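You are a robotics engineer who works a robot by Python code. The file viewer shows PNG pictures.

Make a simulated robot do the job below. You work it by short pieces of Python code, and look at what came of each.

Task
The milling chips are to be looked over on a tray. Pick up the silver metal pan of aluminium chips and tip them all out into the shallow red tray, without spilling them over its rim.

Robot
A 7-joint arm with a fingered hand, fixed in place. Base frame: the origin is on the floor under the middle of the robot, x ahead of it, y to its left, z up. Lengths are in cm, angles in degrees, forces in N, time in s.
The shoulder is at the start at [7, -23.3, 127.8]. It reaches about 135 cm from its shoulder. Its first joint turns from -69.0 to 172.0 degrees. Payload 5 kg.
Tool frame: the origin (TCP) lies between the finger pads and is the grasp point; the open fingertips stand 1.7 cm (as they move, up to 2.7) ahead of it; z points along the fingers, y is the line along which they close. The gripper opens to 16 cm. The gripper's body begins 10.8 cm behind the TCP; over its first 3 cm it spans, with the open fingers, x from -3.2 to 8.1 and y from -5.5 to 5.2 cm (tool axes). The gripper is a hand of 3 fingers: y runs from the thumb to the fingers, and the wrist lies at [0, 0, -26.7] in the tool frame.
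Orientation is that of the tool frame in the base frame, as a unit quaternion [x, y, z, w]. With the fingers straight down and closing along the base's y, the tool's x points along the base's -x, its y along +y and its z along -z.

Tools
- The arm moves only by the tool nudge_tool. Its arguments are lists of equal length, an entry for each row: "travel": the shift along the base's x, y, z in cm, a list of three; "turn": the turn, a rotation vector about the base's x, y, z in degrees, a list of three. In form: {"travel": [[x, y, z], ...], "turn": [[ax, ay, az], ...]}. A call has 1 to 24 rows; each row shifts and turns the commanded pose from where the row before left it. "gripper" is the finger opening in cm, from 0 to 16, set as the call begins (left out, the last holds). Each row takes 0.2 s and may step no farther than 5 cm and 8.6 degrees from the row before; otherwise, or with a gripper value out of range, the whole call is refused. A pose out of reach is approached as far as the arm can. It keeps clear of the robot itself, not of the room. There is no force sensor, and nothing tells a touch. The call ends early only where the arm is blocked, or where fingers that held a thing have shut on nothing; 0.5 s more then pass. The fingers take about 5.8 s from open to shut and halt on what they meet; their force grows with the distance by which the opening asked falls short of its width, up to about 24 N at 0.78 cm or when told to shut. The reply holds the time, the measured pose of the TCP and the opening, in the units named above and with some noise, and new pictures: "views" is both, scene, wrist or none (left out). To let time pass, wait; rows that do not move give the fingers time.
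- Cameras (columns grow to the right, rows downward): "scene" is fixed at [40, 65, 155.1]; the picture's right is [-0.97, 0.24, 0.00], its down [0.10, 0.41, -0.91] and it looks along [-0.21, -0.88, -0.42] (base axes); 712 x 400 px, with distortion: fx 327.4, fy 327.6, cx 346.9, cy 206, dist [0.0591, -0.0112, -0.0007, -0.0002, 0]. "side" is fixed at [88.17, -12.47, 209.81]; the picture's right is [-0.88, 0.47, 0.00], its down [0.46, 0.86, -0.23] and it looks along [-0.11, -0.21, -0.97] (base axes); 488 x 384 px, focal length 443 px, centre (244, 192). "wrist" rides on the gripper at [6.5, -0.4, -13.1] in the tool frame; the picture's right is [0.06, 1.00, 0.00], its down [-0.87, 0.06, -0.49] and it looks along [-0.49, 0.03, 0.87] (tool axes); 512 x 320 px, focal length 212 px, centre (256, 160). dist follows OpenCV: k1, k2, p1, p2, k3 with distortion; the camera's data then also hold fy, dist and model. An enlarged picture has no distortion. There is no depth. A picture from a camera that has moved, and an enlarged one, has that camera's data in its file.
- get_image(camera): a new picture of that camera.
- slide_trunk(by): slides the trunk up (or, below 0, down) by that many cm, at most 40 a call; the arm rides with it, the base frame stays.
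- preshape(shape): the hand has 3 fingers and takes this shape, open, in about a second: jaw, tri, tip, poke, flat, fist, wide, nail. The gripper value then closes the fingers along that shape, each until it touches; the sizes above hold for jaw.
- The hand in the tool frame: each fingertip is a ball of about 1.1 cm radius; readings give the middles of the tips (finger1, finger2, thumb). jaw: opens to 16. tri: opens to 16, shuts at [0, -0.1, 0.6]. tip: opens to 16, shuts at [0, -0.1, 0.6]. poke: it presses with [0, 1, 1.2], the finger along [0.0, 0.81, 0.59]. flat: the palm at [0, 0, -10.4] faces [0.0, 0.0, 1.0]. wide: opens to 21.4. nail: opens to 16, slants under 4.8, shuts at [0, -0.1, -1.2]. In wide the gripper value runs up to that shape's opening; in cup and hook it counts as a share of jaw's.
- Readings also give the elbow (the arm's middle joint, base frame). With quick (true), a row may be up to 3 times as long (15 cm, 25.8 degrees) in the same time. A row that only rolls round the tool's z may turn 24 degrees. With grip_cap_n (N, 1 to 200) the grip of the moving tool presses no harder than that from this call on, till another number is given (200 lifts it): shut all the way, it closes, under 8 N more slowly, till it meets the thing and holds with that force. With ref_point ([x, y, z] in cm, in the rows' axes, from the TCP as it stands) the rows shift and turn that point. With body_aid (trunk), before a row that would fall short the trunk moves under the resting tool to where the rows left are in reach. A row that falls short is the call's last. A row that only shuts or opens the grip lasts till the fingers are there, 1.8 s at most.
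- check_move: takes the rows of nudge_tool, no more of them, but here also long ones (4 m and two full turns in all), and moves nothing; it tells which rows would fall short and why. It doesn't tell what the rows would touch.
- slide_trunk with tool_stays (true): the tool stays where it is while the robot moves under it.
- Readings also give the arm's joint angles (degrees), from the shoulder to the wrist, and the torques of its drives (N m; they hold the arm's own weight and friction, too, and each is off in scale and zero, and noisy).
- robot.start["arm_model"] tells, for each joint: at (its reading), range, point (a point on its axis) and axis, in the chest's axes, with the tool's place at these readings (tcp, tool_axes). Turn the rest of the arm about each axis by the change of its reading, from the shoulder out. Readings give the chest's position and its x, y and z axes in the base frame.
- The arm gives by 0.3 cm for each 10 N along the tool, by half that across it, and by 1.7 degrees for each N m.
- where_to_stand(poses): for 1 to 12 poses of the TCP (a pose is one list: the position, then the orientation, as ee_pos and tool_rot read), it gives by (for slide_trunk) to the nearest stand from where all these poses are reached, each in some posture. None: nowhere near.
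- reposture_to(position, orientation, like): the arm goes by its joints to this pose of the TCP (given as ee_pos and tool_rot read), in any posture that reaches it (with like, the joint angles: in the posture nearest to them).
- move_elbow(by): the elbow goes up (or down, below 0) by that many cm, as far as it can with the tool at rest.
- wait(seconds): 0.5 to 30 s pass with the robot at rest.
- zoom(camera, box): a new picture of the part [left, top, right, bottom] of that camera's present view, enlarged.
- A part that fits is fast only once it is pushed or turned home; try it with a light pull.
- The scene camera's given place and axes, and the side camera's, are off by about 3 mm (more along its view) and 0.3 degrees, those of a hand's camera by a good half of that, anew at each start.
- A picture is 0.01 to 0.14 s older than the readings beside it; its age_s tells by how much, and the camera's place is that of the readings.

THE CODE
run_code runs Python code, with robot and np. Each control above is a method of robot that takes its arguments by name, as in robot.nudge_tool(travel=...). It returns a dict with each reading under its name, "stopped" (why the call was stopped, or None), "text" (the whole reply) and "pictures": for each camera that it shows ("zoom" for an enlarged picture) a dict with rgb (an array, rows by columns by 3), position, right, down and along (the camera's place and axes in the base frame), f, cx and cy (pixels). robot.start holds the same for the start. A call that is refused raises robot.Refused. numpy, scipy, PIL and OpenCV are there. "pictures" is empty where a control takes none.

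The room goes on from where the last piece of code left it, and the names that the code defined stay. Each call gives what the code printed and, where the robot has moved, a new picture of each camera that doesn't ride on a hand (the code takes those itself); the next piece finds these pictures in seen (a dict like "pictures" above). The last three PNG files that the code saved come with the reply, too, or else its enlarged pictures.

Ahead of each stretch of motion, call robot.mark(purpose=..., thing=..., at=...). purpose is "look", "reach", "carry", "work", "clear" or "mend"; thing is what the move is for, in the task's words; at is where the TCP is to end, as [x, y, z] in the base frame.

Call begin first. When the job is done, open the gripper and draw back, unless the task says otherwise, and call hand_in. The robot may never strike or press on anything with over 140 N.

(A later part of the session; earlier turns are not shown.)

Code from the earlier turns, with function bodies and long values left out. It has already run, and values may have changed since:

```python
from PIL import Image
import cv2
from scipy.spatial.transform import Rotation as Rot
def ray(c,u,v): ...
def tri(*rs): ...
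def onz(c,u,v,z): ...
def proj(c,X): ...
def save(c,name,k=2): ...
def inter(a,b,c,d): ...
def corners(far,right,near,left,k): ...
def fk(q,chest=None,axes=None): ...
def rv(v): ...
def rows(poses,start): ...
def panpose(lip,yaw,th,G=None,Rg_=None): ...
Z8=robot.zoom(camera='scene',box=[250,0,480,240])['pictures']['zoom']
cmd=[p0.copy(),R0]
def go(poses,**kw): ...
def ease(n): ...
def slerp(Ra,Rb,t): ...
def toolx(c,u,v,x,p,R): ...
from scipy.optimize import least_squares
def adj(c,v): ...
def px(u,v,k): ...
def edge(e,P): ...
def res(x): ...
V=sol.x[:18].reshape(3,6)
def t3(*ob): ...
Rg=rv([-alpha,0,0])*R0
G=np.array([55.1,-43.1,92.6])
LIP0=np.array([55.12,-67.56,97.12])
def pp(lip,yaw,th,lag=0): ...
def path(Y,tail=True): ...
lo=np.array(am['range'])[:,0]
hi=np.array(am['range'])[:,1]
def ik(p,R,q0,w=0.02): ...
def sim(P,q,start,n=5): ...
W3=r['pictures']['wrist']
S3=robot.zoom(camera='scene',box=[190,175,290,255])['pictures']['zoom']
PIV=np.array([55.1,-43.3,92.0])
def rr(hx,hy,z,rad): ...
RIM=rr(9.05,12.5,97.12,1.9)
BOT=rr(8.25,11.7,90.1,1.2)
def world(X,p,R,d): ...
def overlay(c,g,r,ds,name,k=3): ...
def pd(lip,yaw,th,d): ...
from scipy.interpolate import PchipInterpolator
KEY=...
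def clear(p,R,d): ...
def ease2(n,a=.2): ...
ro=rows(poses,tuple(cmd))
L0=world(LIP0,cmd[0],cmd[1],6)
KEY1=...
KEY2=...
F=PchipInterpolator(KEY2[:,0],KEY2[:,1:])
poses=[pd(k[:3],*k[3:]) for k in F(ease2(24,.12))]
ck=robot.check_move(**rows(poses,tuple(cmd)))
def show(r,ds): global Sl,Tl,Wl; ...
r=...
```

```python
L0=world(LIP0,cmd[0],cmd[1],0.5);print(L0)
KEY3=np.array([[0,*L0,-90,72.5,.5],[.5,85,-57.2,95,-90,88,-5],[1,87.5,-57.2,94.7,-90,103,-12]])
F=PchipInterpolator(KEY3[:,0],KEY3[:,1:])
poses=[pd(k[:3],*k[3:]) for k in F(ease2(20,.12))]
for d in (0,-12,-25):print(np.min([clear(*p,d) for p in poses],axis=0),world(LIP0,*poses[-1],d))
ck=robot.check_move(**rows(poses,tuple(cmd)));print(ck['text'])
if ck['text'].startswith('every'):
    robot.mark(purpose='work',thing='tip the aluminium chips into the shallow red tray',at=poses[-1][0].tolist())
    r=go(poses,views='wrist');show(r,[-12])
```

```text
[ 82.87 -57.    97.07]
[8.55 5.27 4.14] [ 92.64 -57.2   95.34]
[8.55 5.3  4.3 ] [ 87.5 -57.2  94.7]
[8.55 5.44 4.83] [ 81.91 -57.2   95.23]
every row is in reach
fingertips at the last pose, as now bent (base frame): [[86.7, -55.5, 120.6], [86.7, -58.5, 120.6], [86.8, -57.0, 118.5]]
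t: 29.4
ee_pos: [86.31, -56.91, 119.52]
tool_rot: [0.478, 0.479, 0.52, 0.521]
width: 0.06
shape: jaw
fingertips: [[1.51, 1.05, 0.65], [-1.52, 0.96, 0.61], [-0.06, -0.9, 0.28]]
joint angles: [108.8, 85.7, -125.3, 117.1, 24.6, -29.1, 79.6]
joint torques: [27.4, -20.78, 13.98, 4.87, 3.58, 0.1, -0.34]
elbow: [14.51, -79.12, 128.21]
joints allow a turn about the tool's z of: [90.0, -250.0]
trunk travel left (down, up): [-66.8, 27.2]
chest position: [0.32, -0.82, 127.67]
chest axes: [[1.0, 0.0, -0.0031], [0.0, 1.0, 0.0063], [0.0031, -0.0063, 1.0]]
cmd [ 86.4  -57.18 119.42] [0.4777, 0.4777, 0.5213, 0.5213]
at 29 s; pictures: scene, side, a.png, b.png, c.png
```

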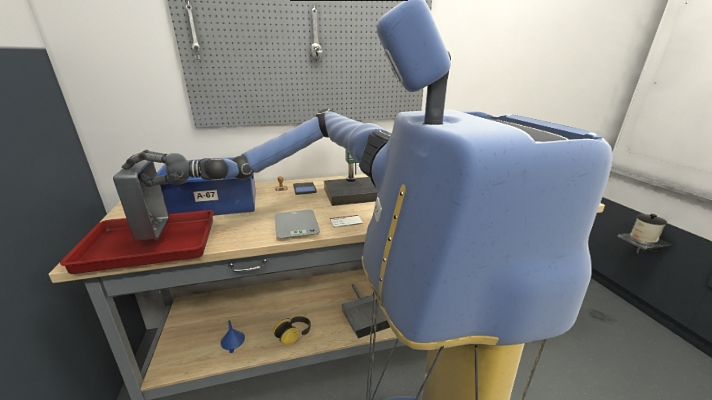

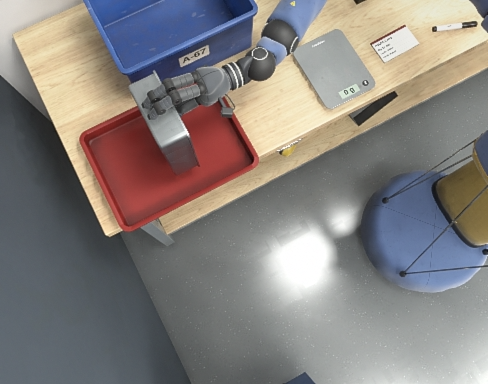

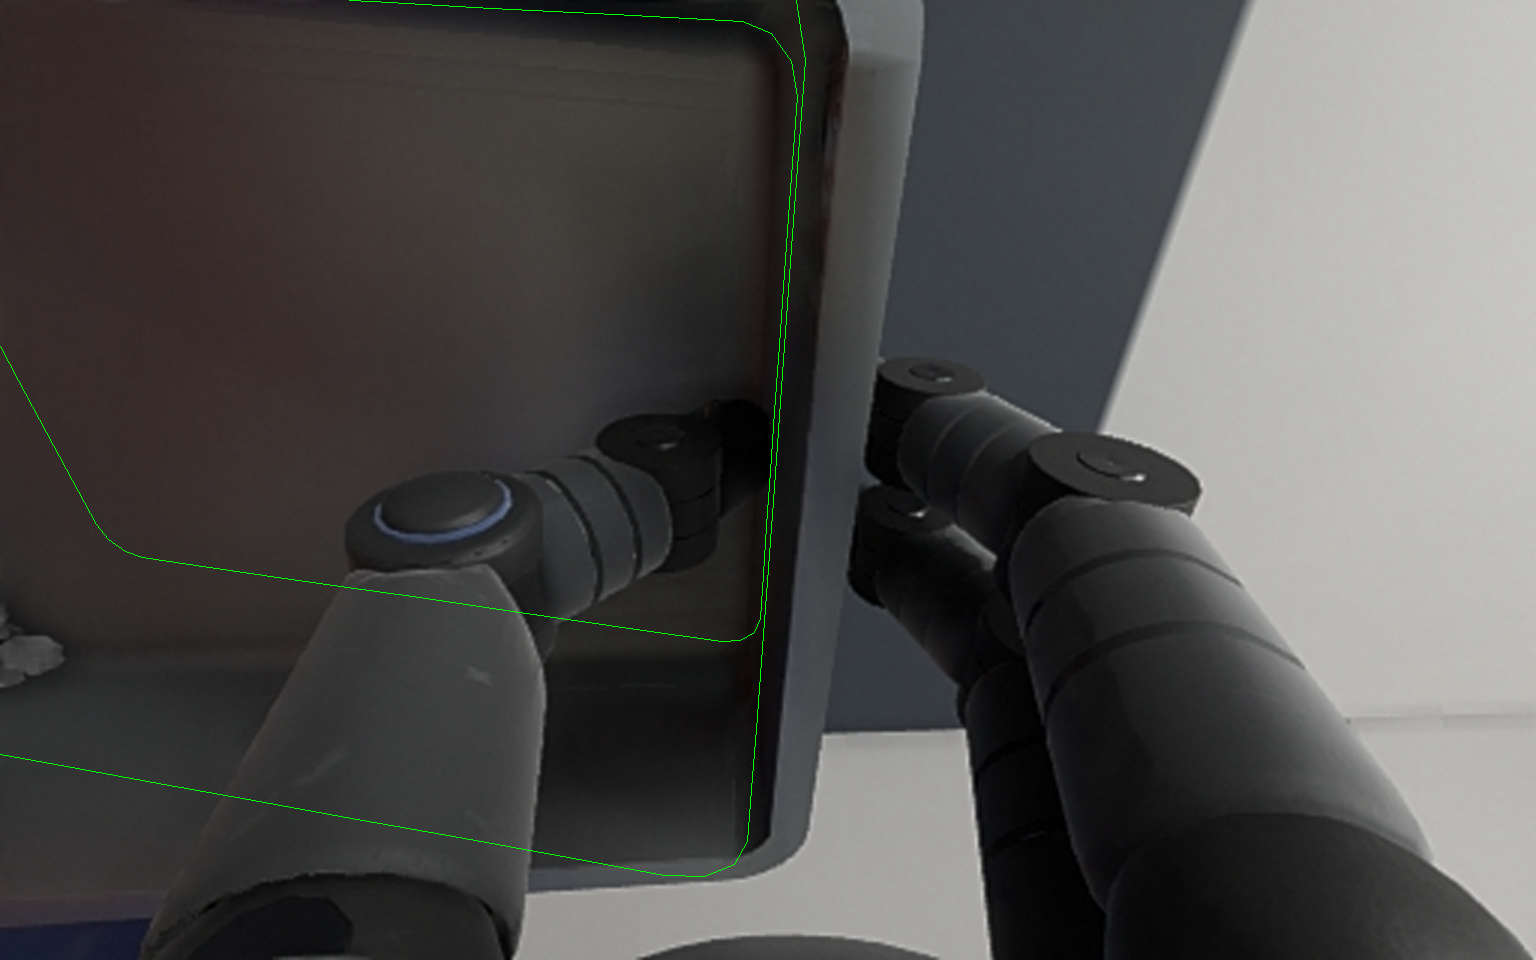

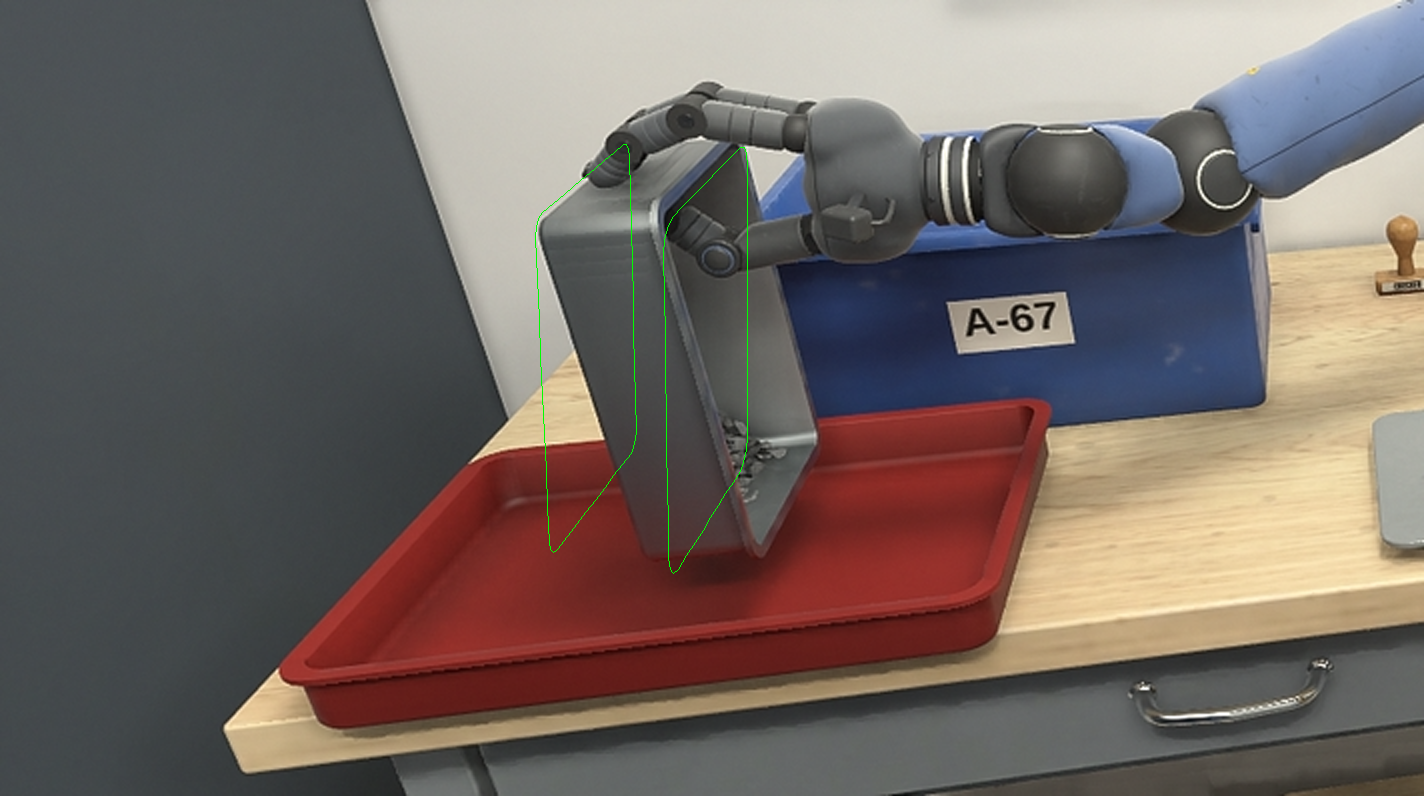

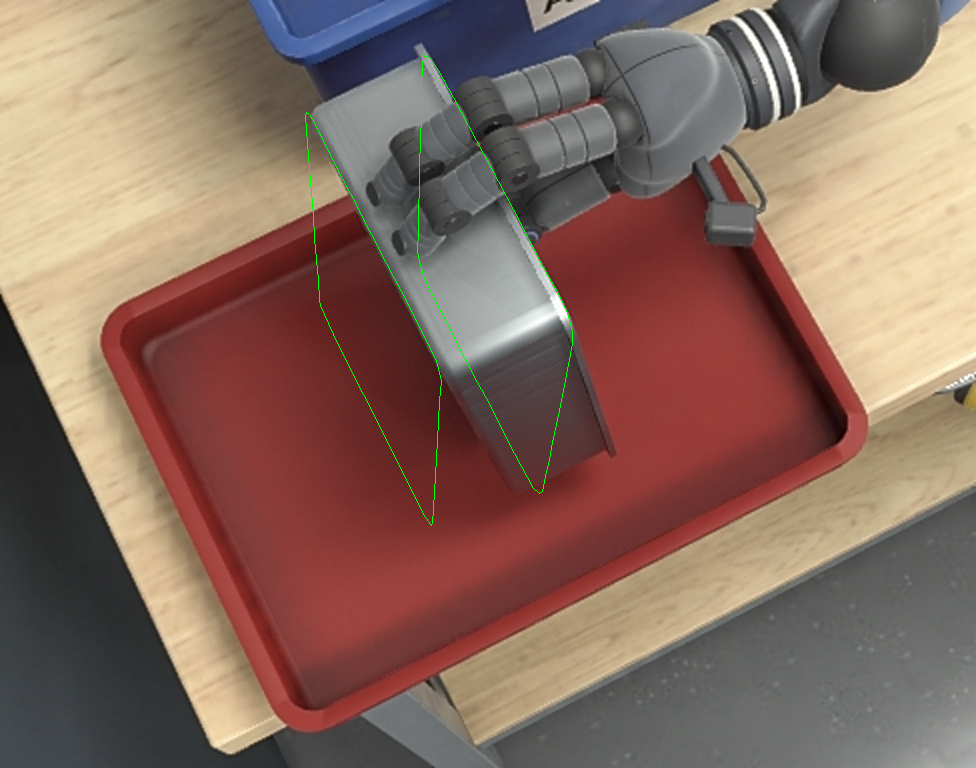

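```python
overlay(Sl,0,r,[-26],'b.png',2);overlay(Wl,2,r,[-26],'a.png')
Z9=robot.zoom(camera='scene',box=[290,100,400,230])['pictures']['zoom'];save(Z9,'c.png',2)
Z8a=adj(Z8,V[0]);a=onz(Z8a,601/2,678/2,90);print('gauge base',a,[ (z,onz(Z8a,597/2,648/2,z)) for z in (94,95,96)],onz(Z8a,573/2,595/2,95),'col',onz(Z8a,665/2,592/2,95))
print('scale',onz(Z8a,408/2,708/2,92),onz(Z8a,416/2,788/2,92),onz(Z8a,558/2,772/2,92))
Sa=adj(Sl,V[0]);a,b,pts=fk(r['joint angles'],r['chest position'],r['chest axes']);print(a,pts,proj(Sa,pts)*2,'cm/px',(pts-Sa['position'])@Sa['along']/Sa['f']/2*100)
Wa=adj(Wl,V[2]);pc,Rc=np.array(r['ee_pos']),Rot.from_quat(r['tool_rot'])
for n,uv,x in (('pip',(1112,461),2.8),('dip',(932,373),2.7)):print(n,toolx(Wa,uv[0]/3,uv[1]/3,x,pc,Rc))
print('flange',[ (d,world(np.array([55.1,-42.55,97.0]),np.zeros(3),Rot.identity(),d)) for d in (-26,-40,-45,-50,-55)])
```

```text
gauge base [ 14.98 -75.1   90.  ] [(94, array([ 15.18, -76.55,  94.  ])), (95, array([ 15.59, -74.24,  95.  ])), (96, array([ 15.99, -71.92,  96.  ]))] [ 15.36 -95.76  95.  ] col [  1.18 -93.66  95.  ]
scale [ 41.66 -67.56  92.  ] [ 41.45 -46.59  92.  ] [ 25.4  -46.45  92.  ]
[ 85.71 -56.7  120.04] [[  6.77 -15.08 127.67]
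 [  6.77 -23.87 127.63]
 [  7.97 -40.67 127.97]
 [ 14.36 -79.64 127.7 ]
 [ 51.01 -61.26 116.19]
 [ 59.14 -56.74 117.72]
 [ 64.62 -56.73 118.19]] [[2040.81  159.97]
 [1981.53  113.05]
 [1873.4    36.53]
 [1663.32  -66.94]
 [1208.82  167.63]
 [1078.06  175.11]
 [ 990.86  174.52]] cm/px [5.05 5.5  6.33 8.23 7.15 6.79 6.71]
pip [ 2.8   4.57 -5.19]
dip [ 2.7   2.91 -1.73]
flange [(-26, array([ 0.  ,  1.29, -4.26])), (-40, array([ 0.  ,  2.43, -3.81])), (-45, array([ 0.  ,  2.81, -3.58])), (-50, array([ 0.  ,  3.17, -3.32])), (-55, array([ 0.  ,  3.5 , -3.03]))]
at 29 s; pictures: b.png, a.png, c.png
```

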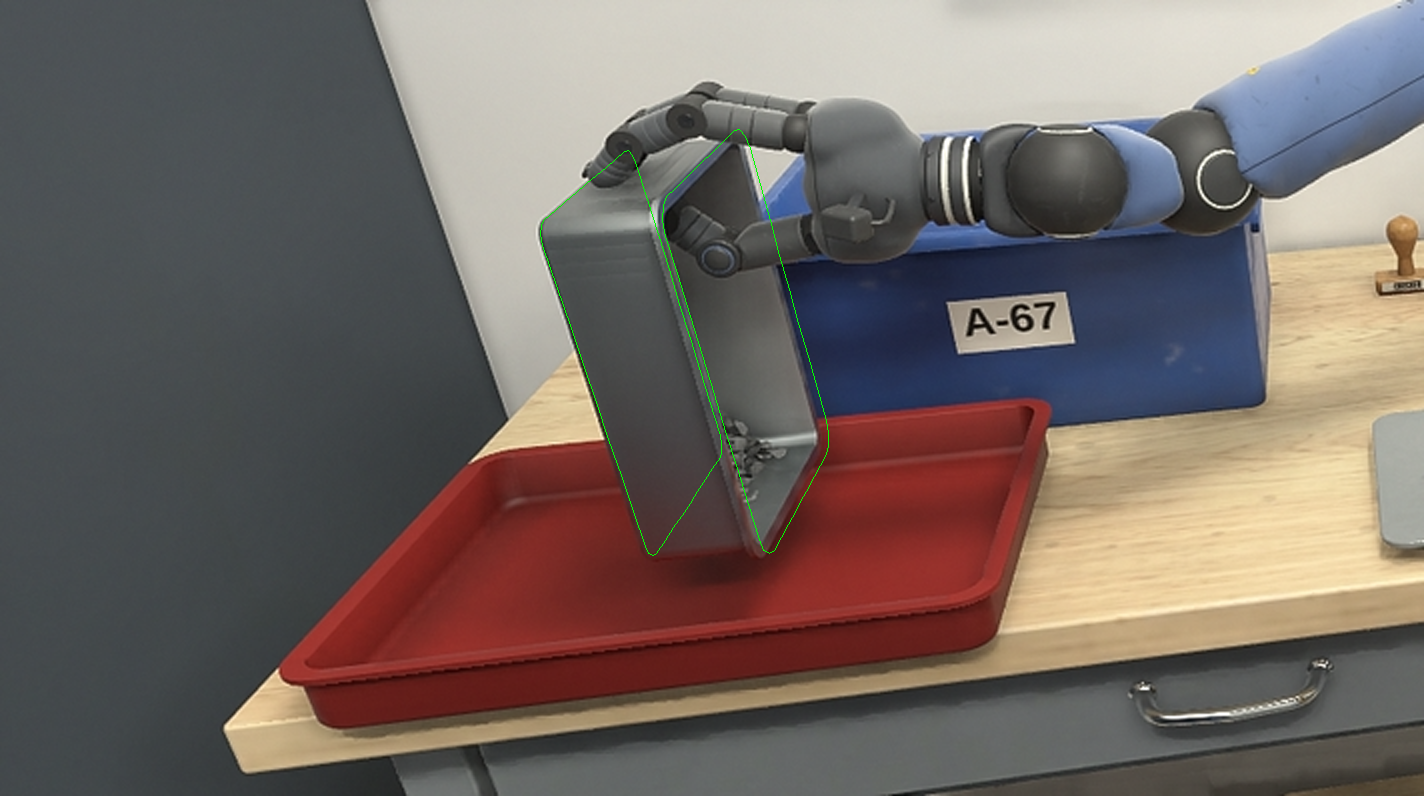

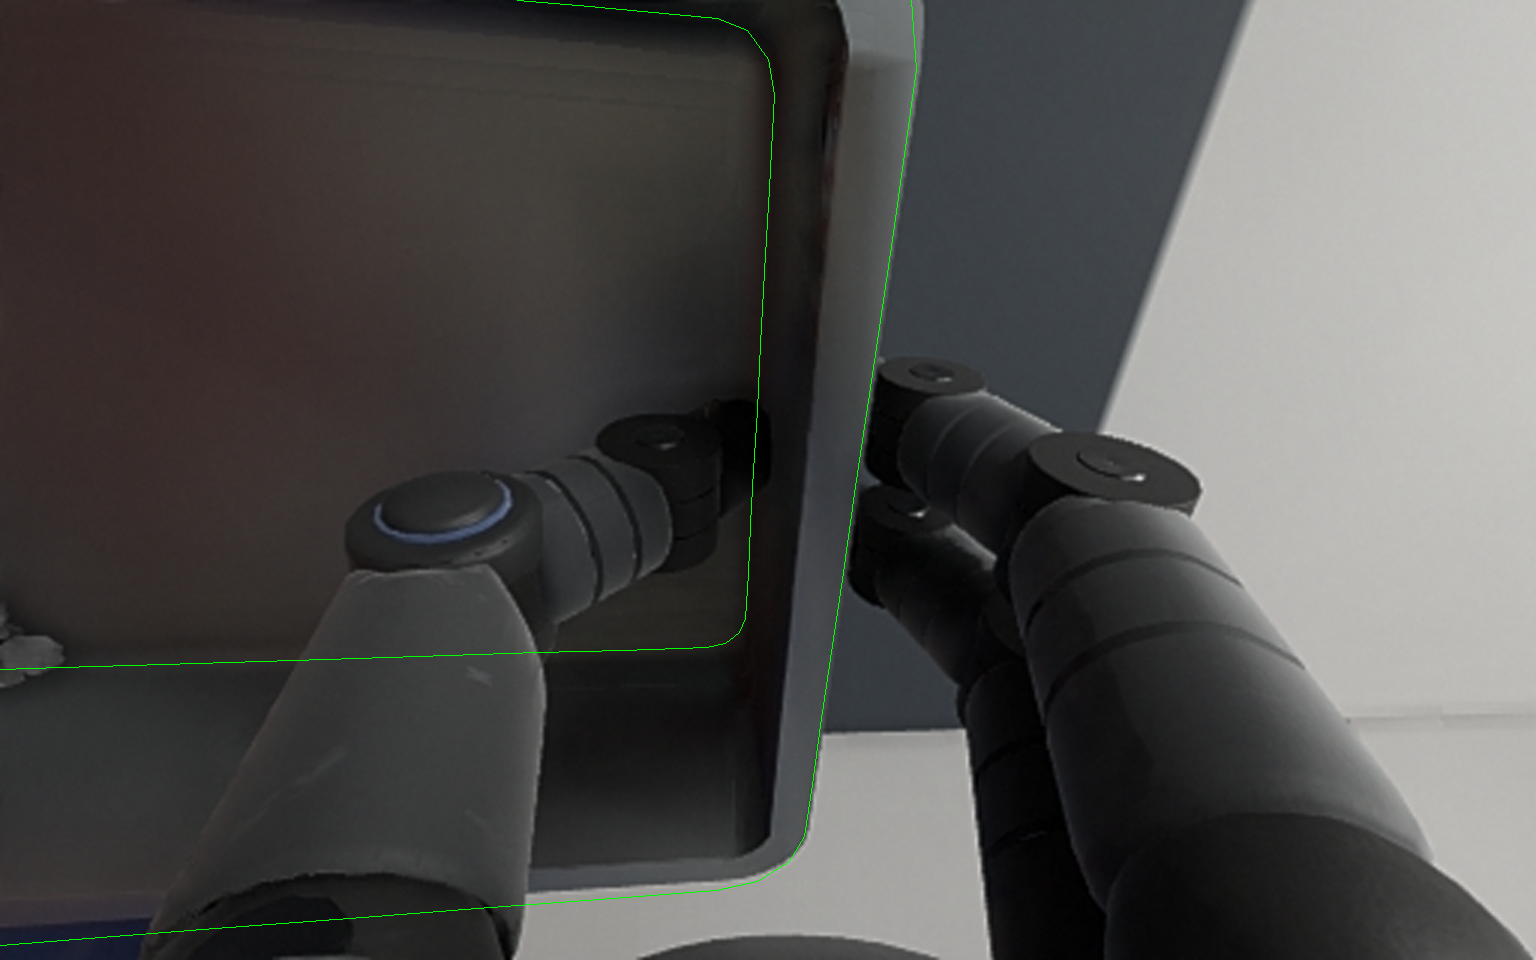

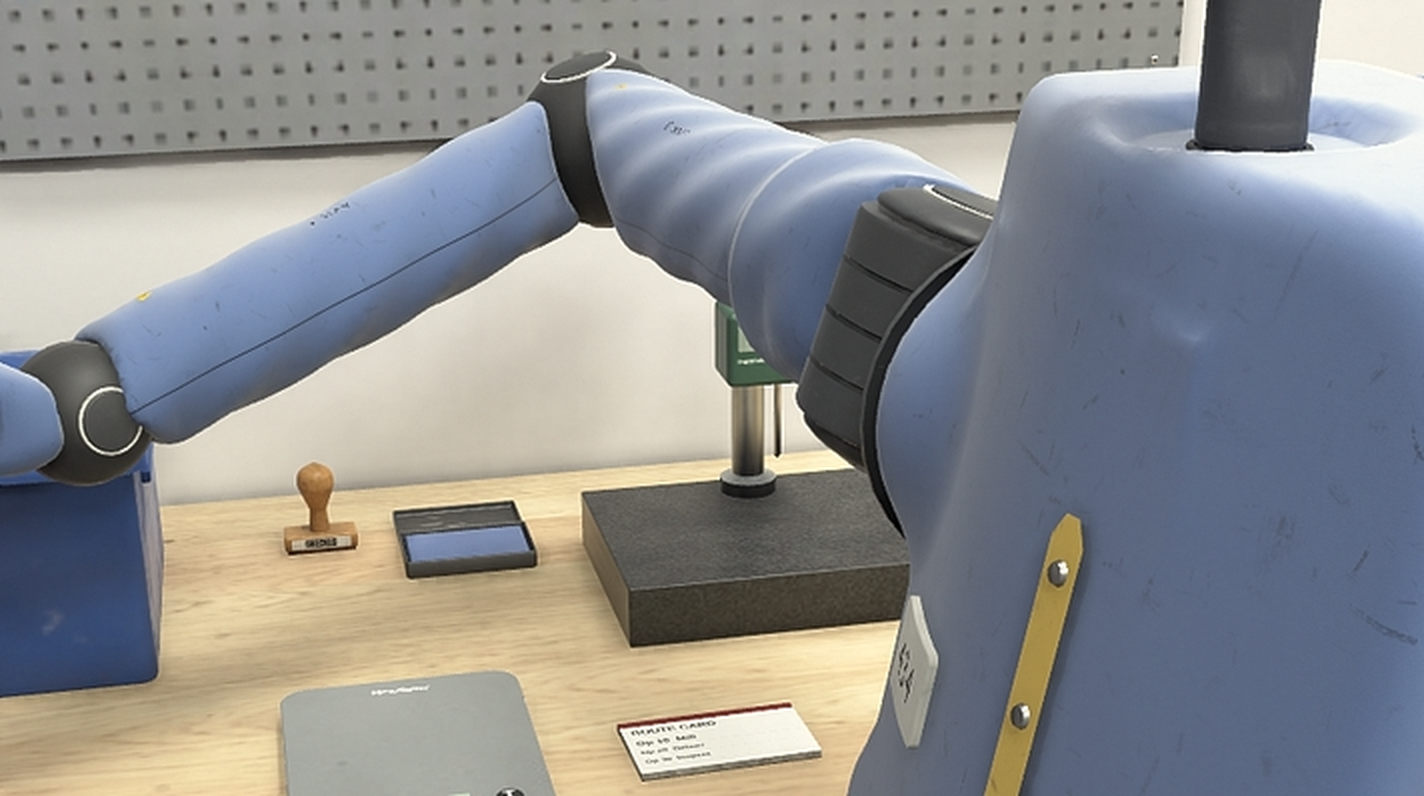

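```python
OBS={'bench':([-100,-116,80],[113,-45,90]),'scale':([25,-68,90],[42,-46,92.5]),'gbase':([-15,-97,90],[15.5,-74.5,95]),'gcol':([-4,-97,90],[6,-80,122]),'bin':([48.5,-105,90],[89,-74.8,108.3]),'trim':([66.2,-72.7,90],[67.7,-41.1,94.6])}
def armclear(pts,tcp):
    segs=[(pts[1],pts[3],5.5),(pts[3],pts[3],6.5),(pts[3],pts[4],4.2),(pts[4],pts[4],4.6),(pts[4],pts[5],4.1),(pts[5],pts[5]+(tcp-pts[5])*.35,3.6),(pts[5]+(tcp-pts[5])*.5,pts[5]+(tcp-pts[5])*.55,6)]
    o={}
    for n,(l,h) in OBS.items():
        o[n]=round(float(min(np.linalg.norm(np.maximum(0,np.maximum(np.array(l)-X,X-np.array(h))),axis=1).min()-rad for X,rad in [(np.linspace(a,b,15),rad) for a,b,rad in segs])),1)
    return o
def sim2(P,q,start,dz,n=4,lab=None):
    pa,Ra=start;q=np.array(q,float);D=np.array([0,0,dz])
    for t in np.linspace(0,1,8):q,e=ik(pa-D*t,Ra,q)
    print('after trunk',q.round(0),(fk(q)[2][3]+D).round(0))
    for i,(p,R) in enumerate(P):
        for t in np.arange(1,n+1)/n:q,e=ik(pa+(p-pa)*t-D,slerp(Ra,R,t),q)
        pts=fk(q)[2]+D;print(lab[i],q.round(0),round(e,1),'el',pts[3].round(0),'j5',pts[4].round(0),'wr',pts[5].round(0),armclear(pts,p));pa,Ra=p,R
K=[(92,-36,82,95.3),(97,-44,83,95),(105,-44,84,95),(112,-44,85,95),(120,-44,85,96),(126,-44,84.5,97.5),(132,-44,84,99.5),(138,-44,84,102)]
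for dz in (0,15,26):
    print('dz',dz);sim2([pd([x,-57,z],-90,th,d) for th,d,x,z in K],r['joint angles'],cmd,dz,lab=[k[0] for k in K])
```

```text
dz 0
after trunk [ 108.   86. -126.  116.   26.  -28.   80.] [ 15. -79. 128.]
92 [ 100.   81. -129.  112.   52.  -24.   71.] 0.0 el [ 19. -78. 128.] j5 [ 52. -61. 107.] wr [ 60. -57. 111.] {'bench': 12.8, 'scale': 13.7, 'gbase': 25.7, 'gcol': 8.1, 'bin': 7.2, 'trim': 13.5}
97 [  92.   74. -130.  106.   75.  -19.   66.] 0.0 el [ 25. -77. 126.] j5 [ 55. -60. 100.] wr [ 62. -57. 106.] {'bench': 5.4, 'scale': 9.9, 'gbase': 25.7, 'gcol': 13.6, 'bin': 5.8, 'trim': 7.3}
105 [  82.   72. -123.  104.   84.  -14.   63.] 0.0 el [ 27. -76. 123.] j5 [ 55. -59.  96.] wr [ 61. -57. 103.] {'bench': 1.5, 'scale': 7.4, 'gbase': 23.6, 'gcol': 14.5, 'bin': 6.1, 'trim': 4.9}
112 [ 57.  72. -94. 102.  84.  -5.  60.] 0.0 el [ 25. -76. 116.] j5 [ 55. -58.  93.] wr [ 62. -57. 100.] {'bench': -1.8, 'scale': 4.1, 'gbase': 16.4, 'gcol': 12.6, 'bin': 7.2, 'trim': 2.7}
120 [ 36.  69. -68. 101.  84.   5.  59.] 0.0 el [ 22. -74. 109.] j5 [ 55. -56.  90.] wr [ 61. -57.  97.] {'bench': -4.4, 'scale': 0.6, 'gbase': 9.3, 'gcol': 10.5, 'bin': 8.9, 'trim': 1.6}
126 [ 25.  66. -54. 101.  84.  13.  59.] 0.0 el [ 20. -73. 105.] j5 [ 55. -55.  89.] wr [ 61. -57.  96.] {'bench': -4.6, 'scale': -1.8, 'gbase': 4.8, 'gcol': 9.2, 'bin': 10.2, 'trim': 1.7}
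132 [ 19.  62. -44. 101.  84.  19.  59.] 0.0 el [ 19. -72. 102.] j5 [ 55. -54.  89.] wr [ 60. -57.  96.] {'bench': -4.6, 'scale': -3.4, 'gbase': 1.4, 'gcol': 8.7, 'bin': 11.3, 'trim': 1.8}
138 [ 16.  58. -37. 100.  84.  25.  60.] 0.0 el [ 18. -70.  98.] j5 [ 56. -54.  89.] wr [ 61. -57.  96.] {'bench': -4.6, 'scale': -3.9, 'gbase': -0.2, 'gcol': 9.4, 'bin': 11.8, 'trim': 1.3}
dz 15
after trunk [  95.   78. -133.  109.   48.  -26.   76.] [ 22. -78. 141.]
92 [  85.   71. -133.  103.   71.  -22.   70.] 0.0 el [ 28. -76. 138.] j5 [ 52. -60. 107.] wr [ 60. -57. 111.] {'bench': 12.8, 'scale': 13.6, 'gbase': 33.3, 'gcol': 20.9, 'bin': 8.5, 'trim': 13.5}
97 [  67.   67. -117.   95.   84.  -14.   66.] 0.1 el [ 30. -74. 132.] j5 [ 54. -59. 100.] wr [ 62. -57. 106.] {'bench': 5.6, 'scale': 9.9, 'gbase': 30.3, 'gcol': 19.7, 'bin': 7.1, 'trim': 7.5}
105 [ 46.  66. -90.  92.  84.  -3.  64.] 0.0 el [ 26. -73. 124.] j5 [ 54. -57.  97.] wr [ 61. -57. 103.] {'bench': 1.9, 'scale': 7.2, 'gbase': 24.6, 'gcol': 14.7, 'bin': 8.2, 'trim': 5.1}
112 [ 32.  62. -71.  89.  84.   7.  63.] 0.0 el [ 24. -71. 118.] j5 [ 55. -56.  93.] wr [ 62. -57. 100.] {'bench': -1.2, 'scale': 4.5, 'gbase': 18.2, 'gcol': 13.2, 'bin': 10.0, 'trim': 2.8}
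120 [ 20.  57. -54.  87.  84.  18.  64.] 0.0 el [ 21. -69. 112.] j5 [ 55. -54.  91.] wr [ 61. -57.  97.] {'bench': -3.6, 'scale': 1.3, 'gbase': 12.4, 'gcol': 12.2, 'bin': 11.8, 'trim': 1.6}
126 [ 14.  52. -44.  87.  84.  26.  65.] 0.0 el [ 19. -66. 108.] j5 [ 55. -53.  90.] wr [ 61. -57.  96.] {'bench': -4.6, 'scale': -0.4, 'gbase': 9.5, 'gcol': 12.3, 'bin': 11.8, 'trim': 1.7}
132 [ 11.  48. -35.  87.  84.  34.  67.] 0.0 el [ 17. -64. 105.] j5 [ 55. -52.  90.] wr [ 60. -57.  96.] {'bench': -4.6, 'scale': -1.6, 'gbase': 8.2, 'gcol': 13.3, 'bin': 11.8, 'trim': 1.8}
138 [  9.  44. -27.  86.  84.  41.  69.] 0.0 el [ 17. -61. 102.] j5 [ 57. -51.  90.] wr [ 61. -57.  96.] {'bench': -4.6, 'scale': -2.4, 'gbase': 8.9, 'gcol': 15.6, 'bin': 11.8, 'trim': 1.3}
dz 26
after trunk [  83.   70. -135.  100.   62.  -25.   76.] [ 29. -75. 148.]
92 [  74.   63. -133.   92.   81.  -22.   72.] 0.0 el [ 33. -72. 143.] j5 [ 52. -60. 108.] wr [ 60. -57. 111.] {'bench': 12.9, 'scale': 13.7, 'gbase': 35.9, 'gcol': 28.8, 'bin': 9.3, 'trim': 13.5}
97 [ 47.  61. -99.  84.  84.  -7.  68.] 0.0 el [ 29. -71. 133.] j5 [ 54. -58. 100.] wr [ 62. -57. 106.] {'bench': 5.9, 'scale': 9.7, 'gbase': 31.0, 'gcol': 20.5, 'bin': 9.0, 'trim': 7.6}
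105 [ 32.  57. -77.  80.  84.   5.  67.] 0.0 el [ 25. -69. 126.] j5 [ 54. -56.  97.] wr [ 61. -57. 103.] {'bench': 2.3, 'scale': 7.4, 'gbase': 26.1, 'gcol': 16.2, 'bin': 10.7, 'trim': 5.1}
112 [ 23.  52. -61.  76.  84.  16.  68.] 0.0 el [ 23. -66. 120.] j5 [ 55. -55.  94.] wr [ 62. -57. 100.] {'bench': -0.7, 'scale': 5.0, 'gbase': 21.2, 'gcol': 15.8, 'bin': 11.9, 'trim': 2.8}
120 [ 15.  45. -46.  74.  84.  29.  71.] 0.0 el [ 20. -61. 115.] j5 [ 55. -53.  92.] wr [ 61. -57.  97.] {'bench': -2.9, 'scale': 2.4, 'gbase': 17.5, 'gcol': 16.9, 'bin': 11.8, 'trim': 1.6}
126 [ 11.  40. -35.  73.  84.  39.  73.] 0.0 el [ 19. -58. 111.] j5 [ 56. -51.  91.] wr [ 61. -57.  96.] {'bench': -3.6, 'scale': 1.0, 'gbase': 16.6, 'gcol': 18.7, 'bin': 11.8, 'trim': 1.7}
132 [  9.  35. -25.  73.  84.  48.  76.] 0.0 el [ 18. -54. 108.] j5 [ 56. -50.  91.] wr [ 60. -57.  96.] {'bench': -3.7, 'scale': 0.3, 'gbase': 17.5, 'gcol': 21.6, 'bin': 11.8, 'trim': 1.8}
138 [  9.  29. -15.  72.  84.  57.  81.] 0.0 el [ 18. -50. 105.] j5 [ 58. -49.  92.] wr [ 61. -57.  96.] {'bench': -3.0, 'scale': 0.2, 'gbase': 20.1, 'gcol': 25.7, 'bin': 11.8, 'trim': 1.3}
at 29 s; pictures: none, as the robot has not moved
```

```python
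def ike(p,R,q0,ez):
    def f(q):
        a,b,pts=fk(q);return np.r_[a-p,np.degrees((b*R.inv()).as_rotvec())*.5,.3*(pts[3][2]-ez),.005*(q-q0)]
    so=least_squares(f,np.clip(q0,lo+.01,hi-.01),bounds=(lo,hi));return so.x,np.linalg.norm(so.fun[:7])
for dz,ez in ((26,115),(26,108),(26,103),(20,103)):
    print('dz',dz,'ez',ez)
    D=np.array([0,0,dz]);q=np.array(r['joint angles']);pa,Ra=cmd
    for t in np.linspace(0,1,8):q,e=ik(pa-D*t,Ra,q)
    for z in np.linspace(fk(q)[2][3][2],ez-dz,15):q,e=ike(pa-D,Ra,q,z)
    pts=fk(q)[2]+D;print(q.round(0),e,pts[3],armclear(pts,pa))
    for th,d,x,z in K:
        p,R=pd([x,-57,z],-90,th,d)
        for t in np.arange(1,5)/4:q,e=ik(pa+(p-pa)*t-D,slerp(Ra,R,t),q)
        pts=fk(q)[2]+D;c=armclear(pts,p);print(th,q.round(0),round(e,1),'el',pts[3].round(0),'j5',pts[4].round(0),'wr',pts[5].round(0),c['bench'],c['scale'],c['trim']);pa,Ra=p,R
```

```text
dz 26 ez 115
[ -3.  47.  -3. 104.   9.  -8.  45.] 0.0019921500312959214 [  8.46 -64.17 115.01] {'bench': 18.5, 'scale': 18.5, 'gbase': 16.0, 'gcol': 9.5, 'bin': 13.6, 'trim': 18.3}
92 [-3. 41. -4. 99. 17.  7. 40.] 0.0 el [  9. -60. 111.] j5 [ 51. -56. 109.] wr [ 60. -57. 111.] 14.5 12.9 13.6
97 [-0. 35. -4. 92. 23. 24. 39.] 0.0 el [ 10. -56. 108.] j5 [ 53. -55. 104.] wr [ 62. -57. 106.] 9.1 8.0 7.8
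105 [-0. 32. -3. 89. 27. 33. 40.] 0.0 el [ 11. -53. 106.] j5 [ 53. -54. 101.] wr [ 61. -57. 103.] 6.1 5.3 5.2
112 [ 1. 29. -2. 85. 30. 43. 41.] 0.0 el [ 11. -50. 105.] j5 [ 53. -53.  98.] wr [ 62. -57. 100.] 3.5 3.2 2.7
120 [ 1. 25.  1. 83. 33. 52. 44.] 0.0 el [ 12. -47. 103.] j5 [ 54. -52.  96.] wr [ 61. -57.  97.] 1.4 1.3 1.6
126 [ 1. 22.  4. 82. 35. 59. 46.] 0.0 el [ 12. -45. 102.] j5 [ 53. -51.  95.] wr [ 61. -57.  96.] 0.5 0.4 1.7
132 [ 2. 20.  7. 82. 36. 65. 49.] 0.0 el [ 12. -43. 101.] j5 [ 54. -51.  95.] wr [ 60. -57.  96.] 0.1 -0.2 1.8
138 [ 3. 16. 10. 81. 37. 71. 51.] 0.0 el [ 14. -40. 100.] j5 [ 55. -50.  95.] wr [ 61. -57.  96.] 0.3 -0.1 1.3
dz 26 ez 108
[ -3.  35.   9. 104.  -5.  -8.  36.] 0.0032913585622579692 [  8.69 -56.14 108.01] {'bench': 11.5, 'scale': 13.9, 'gbase': 16.0, 'gcol': 17.5, 'bin': 13.7, 'trim': 18.3}
92 [-2. 30.  9. 99.  2.  8. 31.] 0.0 el [  9. -52. 105.] j5 [ 51. -56. 110.] wr [ 60. -57. 111.] 8.8 10.2 13.6
97 [-0. 26.  9. 92.  6. 25. 29.] 0.0 el [ 11. -48. 103.] j5 [ 53. -55. 104.] wr [ 62. -57. 106.] 6.9 7.0 7.8
105 [-0. 23. 10. 90.  8. 36. 29.] 0.0 el [ 11. -46. 102.] j5 [ 52. -54. 101.] wr [ 61. -57. 103.] 5.9 5.1 5.2
112 [ 1. 21. 11. 86. 10. 45. 30.] 0.0 el [ 11. -44. 102.] j5 [ 53. -54.  99.] wr [ 62. -57. 100.] 4.4 3.1 2.7
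120 [ 1. 19. 12. 84. 12. 55. 31.] 0.0 el [ 12. -42. 101.] j5 [ 53. -53.  97.] wr [ 61. -57.  97.] 2.4 1.4 1.6
126 [ 1. 17. 14. 84. 13. 61. 32.] 0.0 el [ 12. -40. 100.] j5 [ 52. -53.  96.] wr [ 61. -57.  96.] 1.5 0.6 1.7
132 [ 2. 14. 17. 83. 13. 67. 34.] 0.0 el [ 12. -38. 100.] j5 [ 52. -52.  96.] wr [ 60. -57.  96.] 1.0 0.1 1.8
138 [ 3. 12. 19. 83. 14. 73. 35.] 0.0 el [ 14. -37.  99.] j5 [ 53. -52.  96.] wr [ 61. -57.  96.] 1.1 0.0 1.3
dz 26 ez 103
[  1.  24.  20. 104. -18.  -9.  28.] 0.0072421644767625545 [ 11.16 -47.43 103.02] {'bench': 6.5, 'scale': 10.0, 'gbase': 21.7, 'gcol': 26.5, 'bin': 13.6, 'trim': 18.3}
92 [  1.  20.  20.  99. -14.   8.  23.] 0.0 el [ 11. -44. 101.] j5 [ 51. -56. 109.] wr [ 60. -57. 111.] 5.0 7.3 13.6
97 [  2.  17.  20.  92. -11.  25.  20.] 0.0 el [ 13. -41. 101.] j5 [ 52. -56. 104.] wr [ 62. -57. 106.] 4.8 5.1 7.8
105 [  2.  15.  21.  90. -10.  36.  19.] 0.0 el [ 13. -39. 100.] j5 [ 52. -55. 102.] wr [ 61. -57. 103.] 5.0 4.1 5.2
112 [ 3. 14. 22. 86. -9. 45. 18.] 0.0 el [ 13. -38. 100.] j5 [ 53. -55.  99.] wr [ 62. -57. 100.] 4.8 2.8 2.7
120 [ 3. 13. 23. 84. -9. 55. 18.] 0.0 el [ 13. -37. 100.] j5 [ 52. -55.  97.] wr [ 61. -57.  97.] 2.8 1.3 1.6
126 [ 3. 11. 24. 84. -8. 61. 19.] 0.0 el [ 13. -36.  99.] j5 [ 52. -54.  96.] wr [ 61. -57.  96.] 1.9 0.6 1.7
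132 [ 3. 10. 25. 84. -8. 67. 20.] 0.0 el [ 14. -35.  99.] j5 [ 52. -54.  96.] wr [ 60. -57.  96.] 1.4 0.2 1.8
138 [ 4.  9. 27. 83. -8. 73. 20.] 0.0 el [ 15. -34.  99.] j5 [ 52. -54.  96.] wr [ 61. -57.  96.] 1.4 0.2 1.3
dz 20 ez 103
[ -1.  37.  12. 108.  -8. -13.  39.] 0.002905514625825657 [  9.87 -57.41 103.01] {'bench': 6.5, 'scale': 10.1, 'gbase': 12.4, 'gcol': 16.4, 'bin': 12.9, 'trim': 18.3}
92 [ -1.  31.  11. 104.  -1.   3.  33.] 0.0 el [ 10. -53. 100.] j5 [ 51. -57. 109.] wr [ 60. -57. 111.] 3.5 6.3 13.6
97 [ 0. 27. 11. 98.  4. 19. 30.] 0.0 el [ 11. -49.  98.] j5 [ 53. -55. 103.] wr [ 62. -57. 106.] 1.4 3.1 7.8
105 [ 0. 24. 12. 95.  6. 30. 29.] 0.0 el [ 11. -47.  97.] j5 [ 53. -55. 101.] wr [ 61. -57. 103.] 0.3 1.4 5.2
112 [ 1. 22. 12. 93.  8. 39. 29.] 0.0 el [ 11. -45.  96.] j5 [ 53. -54.  98.] wr [ 62. -57. 100.] -0.5 0.0 2.7
120 [ 1. 19. 14. 91. 10. 48. 30.] 0.0 el [ 11. -43.  95.] j5 [ 53. -53.  96.] wr [ 61. -57.  97.] -1.0 -1.3 1.6
126 [ 1. 17. 15. 90. 11. 55. 31.] 0.0 el [ 11. -41.  95.] j5 [ 52. -53.  95.] wr [ 61. -57.  96.] -0.6 -2.0 1.7
132 [ 1. 15. 17. 90. 12. 61. 33.] 0.0 el [ 12. -39.  94.] j5 [ 52. -53.  95.] wr [ 60. -57.  96.] -0.0 -2.4 1.8
138 [ 3. 13. 19. 90. 13. 66. 34.] 0.0 el [ 13. -38.  94.] j5 [ 53. -52.  95.] wr [ 61. -57.  96.] -0.1 -2.5 1.3
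at 29 s; pictures: none, as the robot has not moved
```

```python
robot.mark(purpose='work',thing='tip the aluminium chips into the shallow red tray',at=cmd[0].tolist())
r=robot.slide_trunk(by=26,tool_stays=True);print(r['text'])
if r['stopped'] is None and np.linalg.norm(np.array(r['ee_pos'])-cmd[0])<1.5:
    r=robot.move_elbow(by=109-r['elbow'][2]);print(r['text'])
```

```text
t: 33.9
ee_pos: [86.3, -56.9, 119.48]
tool_rot: [0.478, 0.479, 0.52, 0.521]
width: 0.08
shape: jaw
fingertips: [[1.51, 1.05, 0.65], [-1.52, 0.96, 0.61], [-0.06, -1.03, 0.24]]
joint angles: [81.1, 70.8, -131.7, 102.2, 60.5, -24.9, 73.7]
joint torques: [34.47, 7.1, 10.1, 5.44, 3.55, 0.39, -0.3]
elbow: [27.48, -75.14, 148.11]
trunk travel left (down, up): [-92.8, 1.2]
chest position: [0.54, -0.97, 153.91]
chest axes: [[1.0, 0.0, -0.0036], [0.0, 1.0, 0.0062], [0.0036, -0.0062, 1.0]]
t: 39.7
ee_pos: [86.29, -56.91, 119.55]
tool_rot: [0.478, 0.479, 0.52, 0.521]
width: 0.07
shape: jaw
fingertips: [[1.52, 0.92, 0.59], [-1.52, 0.96, 0.61], [-0.04, -1.01, 0.38]]
joint angles: [-3.7, 48.2, -4.0, 105.3, 10.6, -9.2, 45.4]
joint torques: [23.5, 45.93, 9.87, 17.81, 2.76, 1.45, -0.32]
elbow: [7.91, -65.15, 115.74]
out of reach, approached as far as the arm can: row 1
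trunk travel left (down, up): [-92.8, 1.2]
chest position: [0.46, -0.94, 153.66]
chest axes: [[1.0, -0.0001, -0.0027], [0.0001, 1.0, 0.0057], [0.0027, -0.0057, 1.0]]
at 40 s; pictures: scene, side
```

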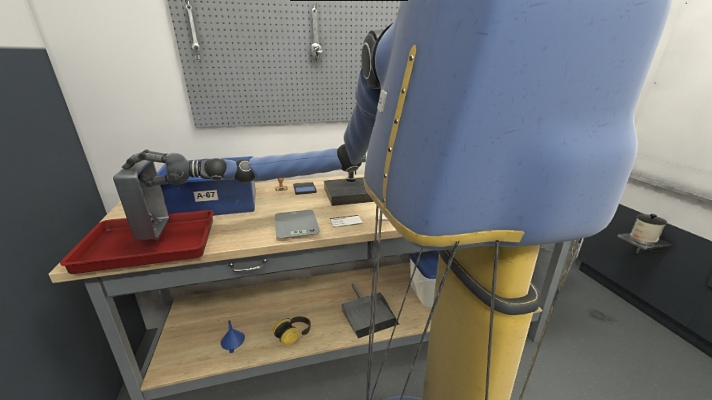

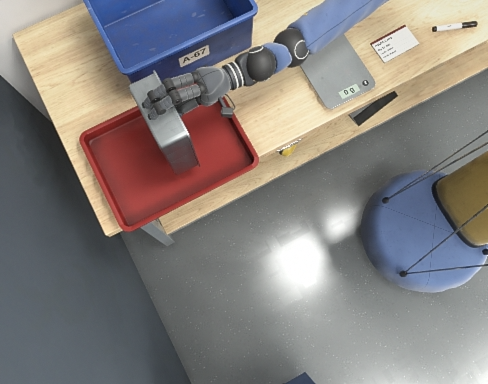

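```python
L0=world(LIP0,cmd[0],cmd[1],-26);print(L0)
KEY4=np.array([[0,*L0,-90,89,-26],[.35,82.3,-57.2,95.2,-90,92,-35.5],[.7,83.3,-57.2,95,-90,97.5,-42],[1,84.5,-57.2,95,-90,106,-44]])
F=PchipInterpolator(KEY4[:,0],KEY4[:,1:])
ks=F(ease2(16,.15));poses=[pd(k[:3],*k[3:]) for k in ks]
print(np.min([clear(*p,k[5]) for p,k in zip(poses,ks)],axis=0),poses[-1][0],world(LIP0,*poses[-1],-60))
def armnow(r):
    a,b,pts=fk(r['joint angles'],r['chest position'],r['chest axes']);pts[4:]+=np.array(r['ee_pos'])-a;print('j5',pts[4],'wr',pts[5],armclear(pts,np.array(r['ee_pos'])))
ck=robot.check_move(**rows(poses,tuple(cmd)));print(ck['text'])
if ck['text'].startswith('every'):
    robot.mark(purpose='work',thing='tip the aluminium chips into the shallow red tray',at=poses[-1][0].tolist())
    r=go(poses,views='wrist');show(r,[-44]);armnow(r)
```

```text
[ 81.49 -57.2   95.32]
[8.55 5.37 4.6 ] [ 82.26 -57.18 119.31] [ 77.61 -57.2   95.47]
every row is in reach
fingertips at the last pose, as now bent (base frame): [[82.0, -55.5, 120.5], [81.9, -58.5, 120.6], [83.1, -57.0, 118.9]]
t: 43.5
ee_pos: [82.16, -57.02, 119.48]
tool_rot: [0.301, 0.298, 0.639, 0.642]
width: 0.09
shape: jaw
fingertips: [[1.44, 1.01, 0.56], [-1.52, 0.96, 0.61], [-0.04, -1.01, 0.38]]
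joint angles: [-0.2, 32.3, -3.9, 89.4, 28.6, 33.6, 39.8]
joint torques: [24.95, 36.59, 6.3, 21.28, 1.68, 1.14, -0.34]
elbow: [10.48, -53.01, 106.0]
joints allow a turn about the tool's z of: [180.0, -230.0]
trunk travel left (down, up): [-92.8, 1.2]
chest position: [0.56, -0.75, 153.67]
chest axes: [[1.0, 0.0, -0.0029], [0.0, 1.0, 0.0051], [0.0029, -0.0051, 1.0]]
cmd [ 82.26 -57.18 119.31] [0.2988, 0.2988, 0.6409, 0.6409]
j5 [ 53.22 -53.52 100.26] wr [ 61.79 -56.91 102.26] {'bench': 5.7, 'scale': 5.0, 'gbase': 17.2, 'gcol': 20.4, 'bin': 12.0, 'trim': 4.7}
at 44 s; pictures: scene, side, a.png, b.png, c.png
```

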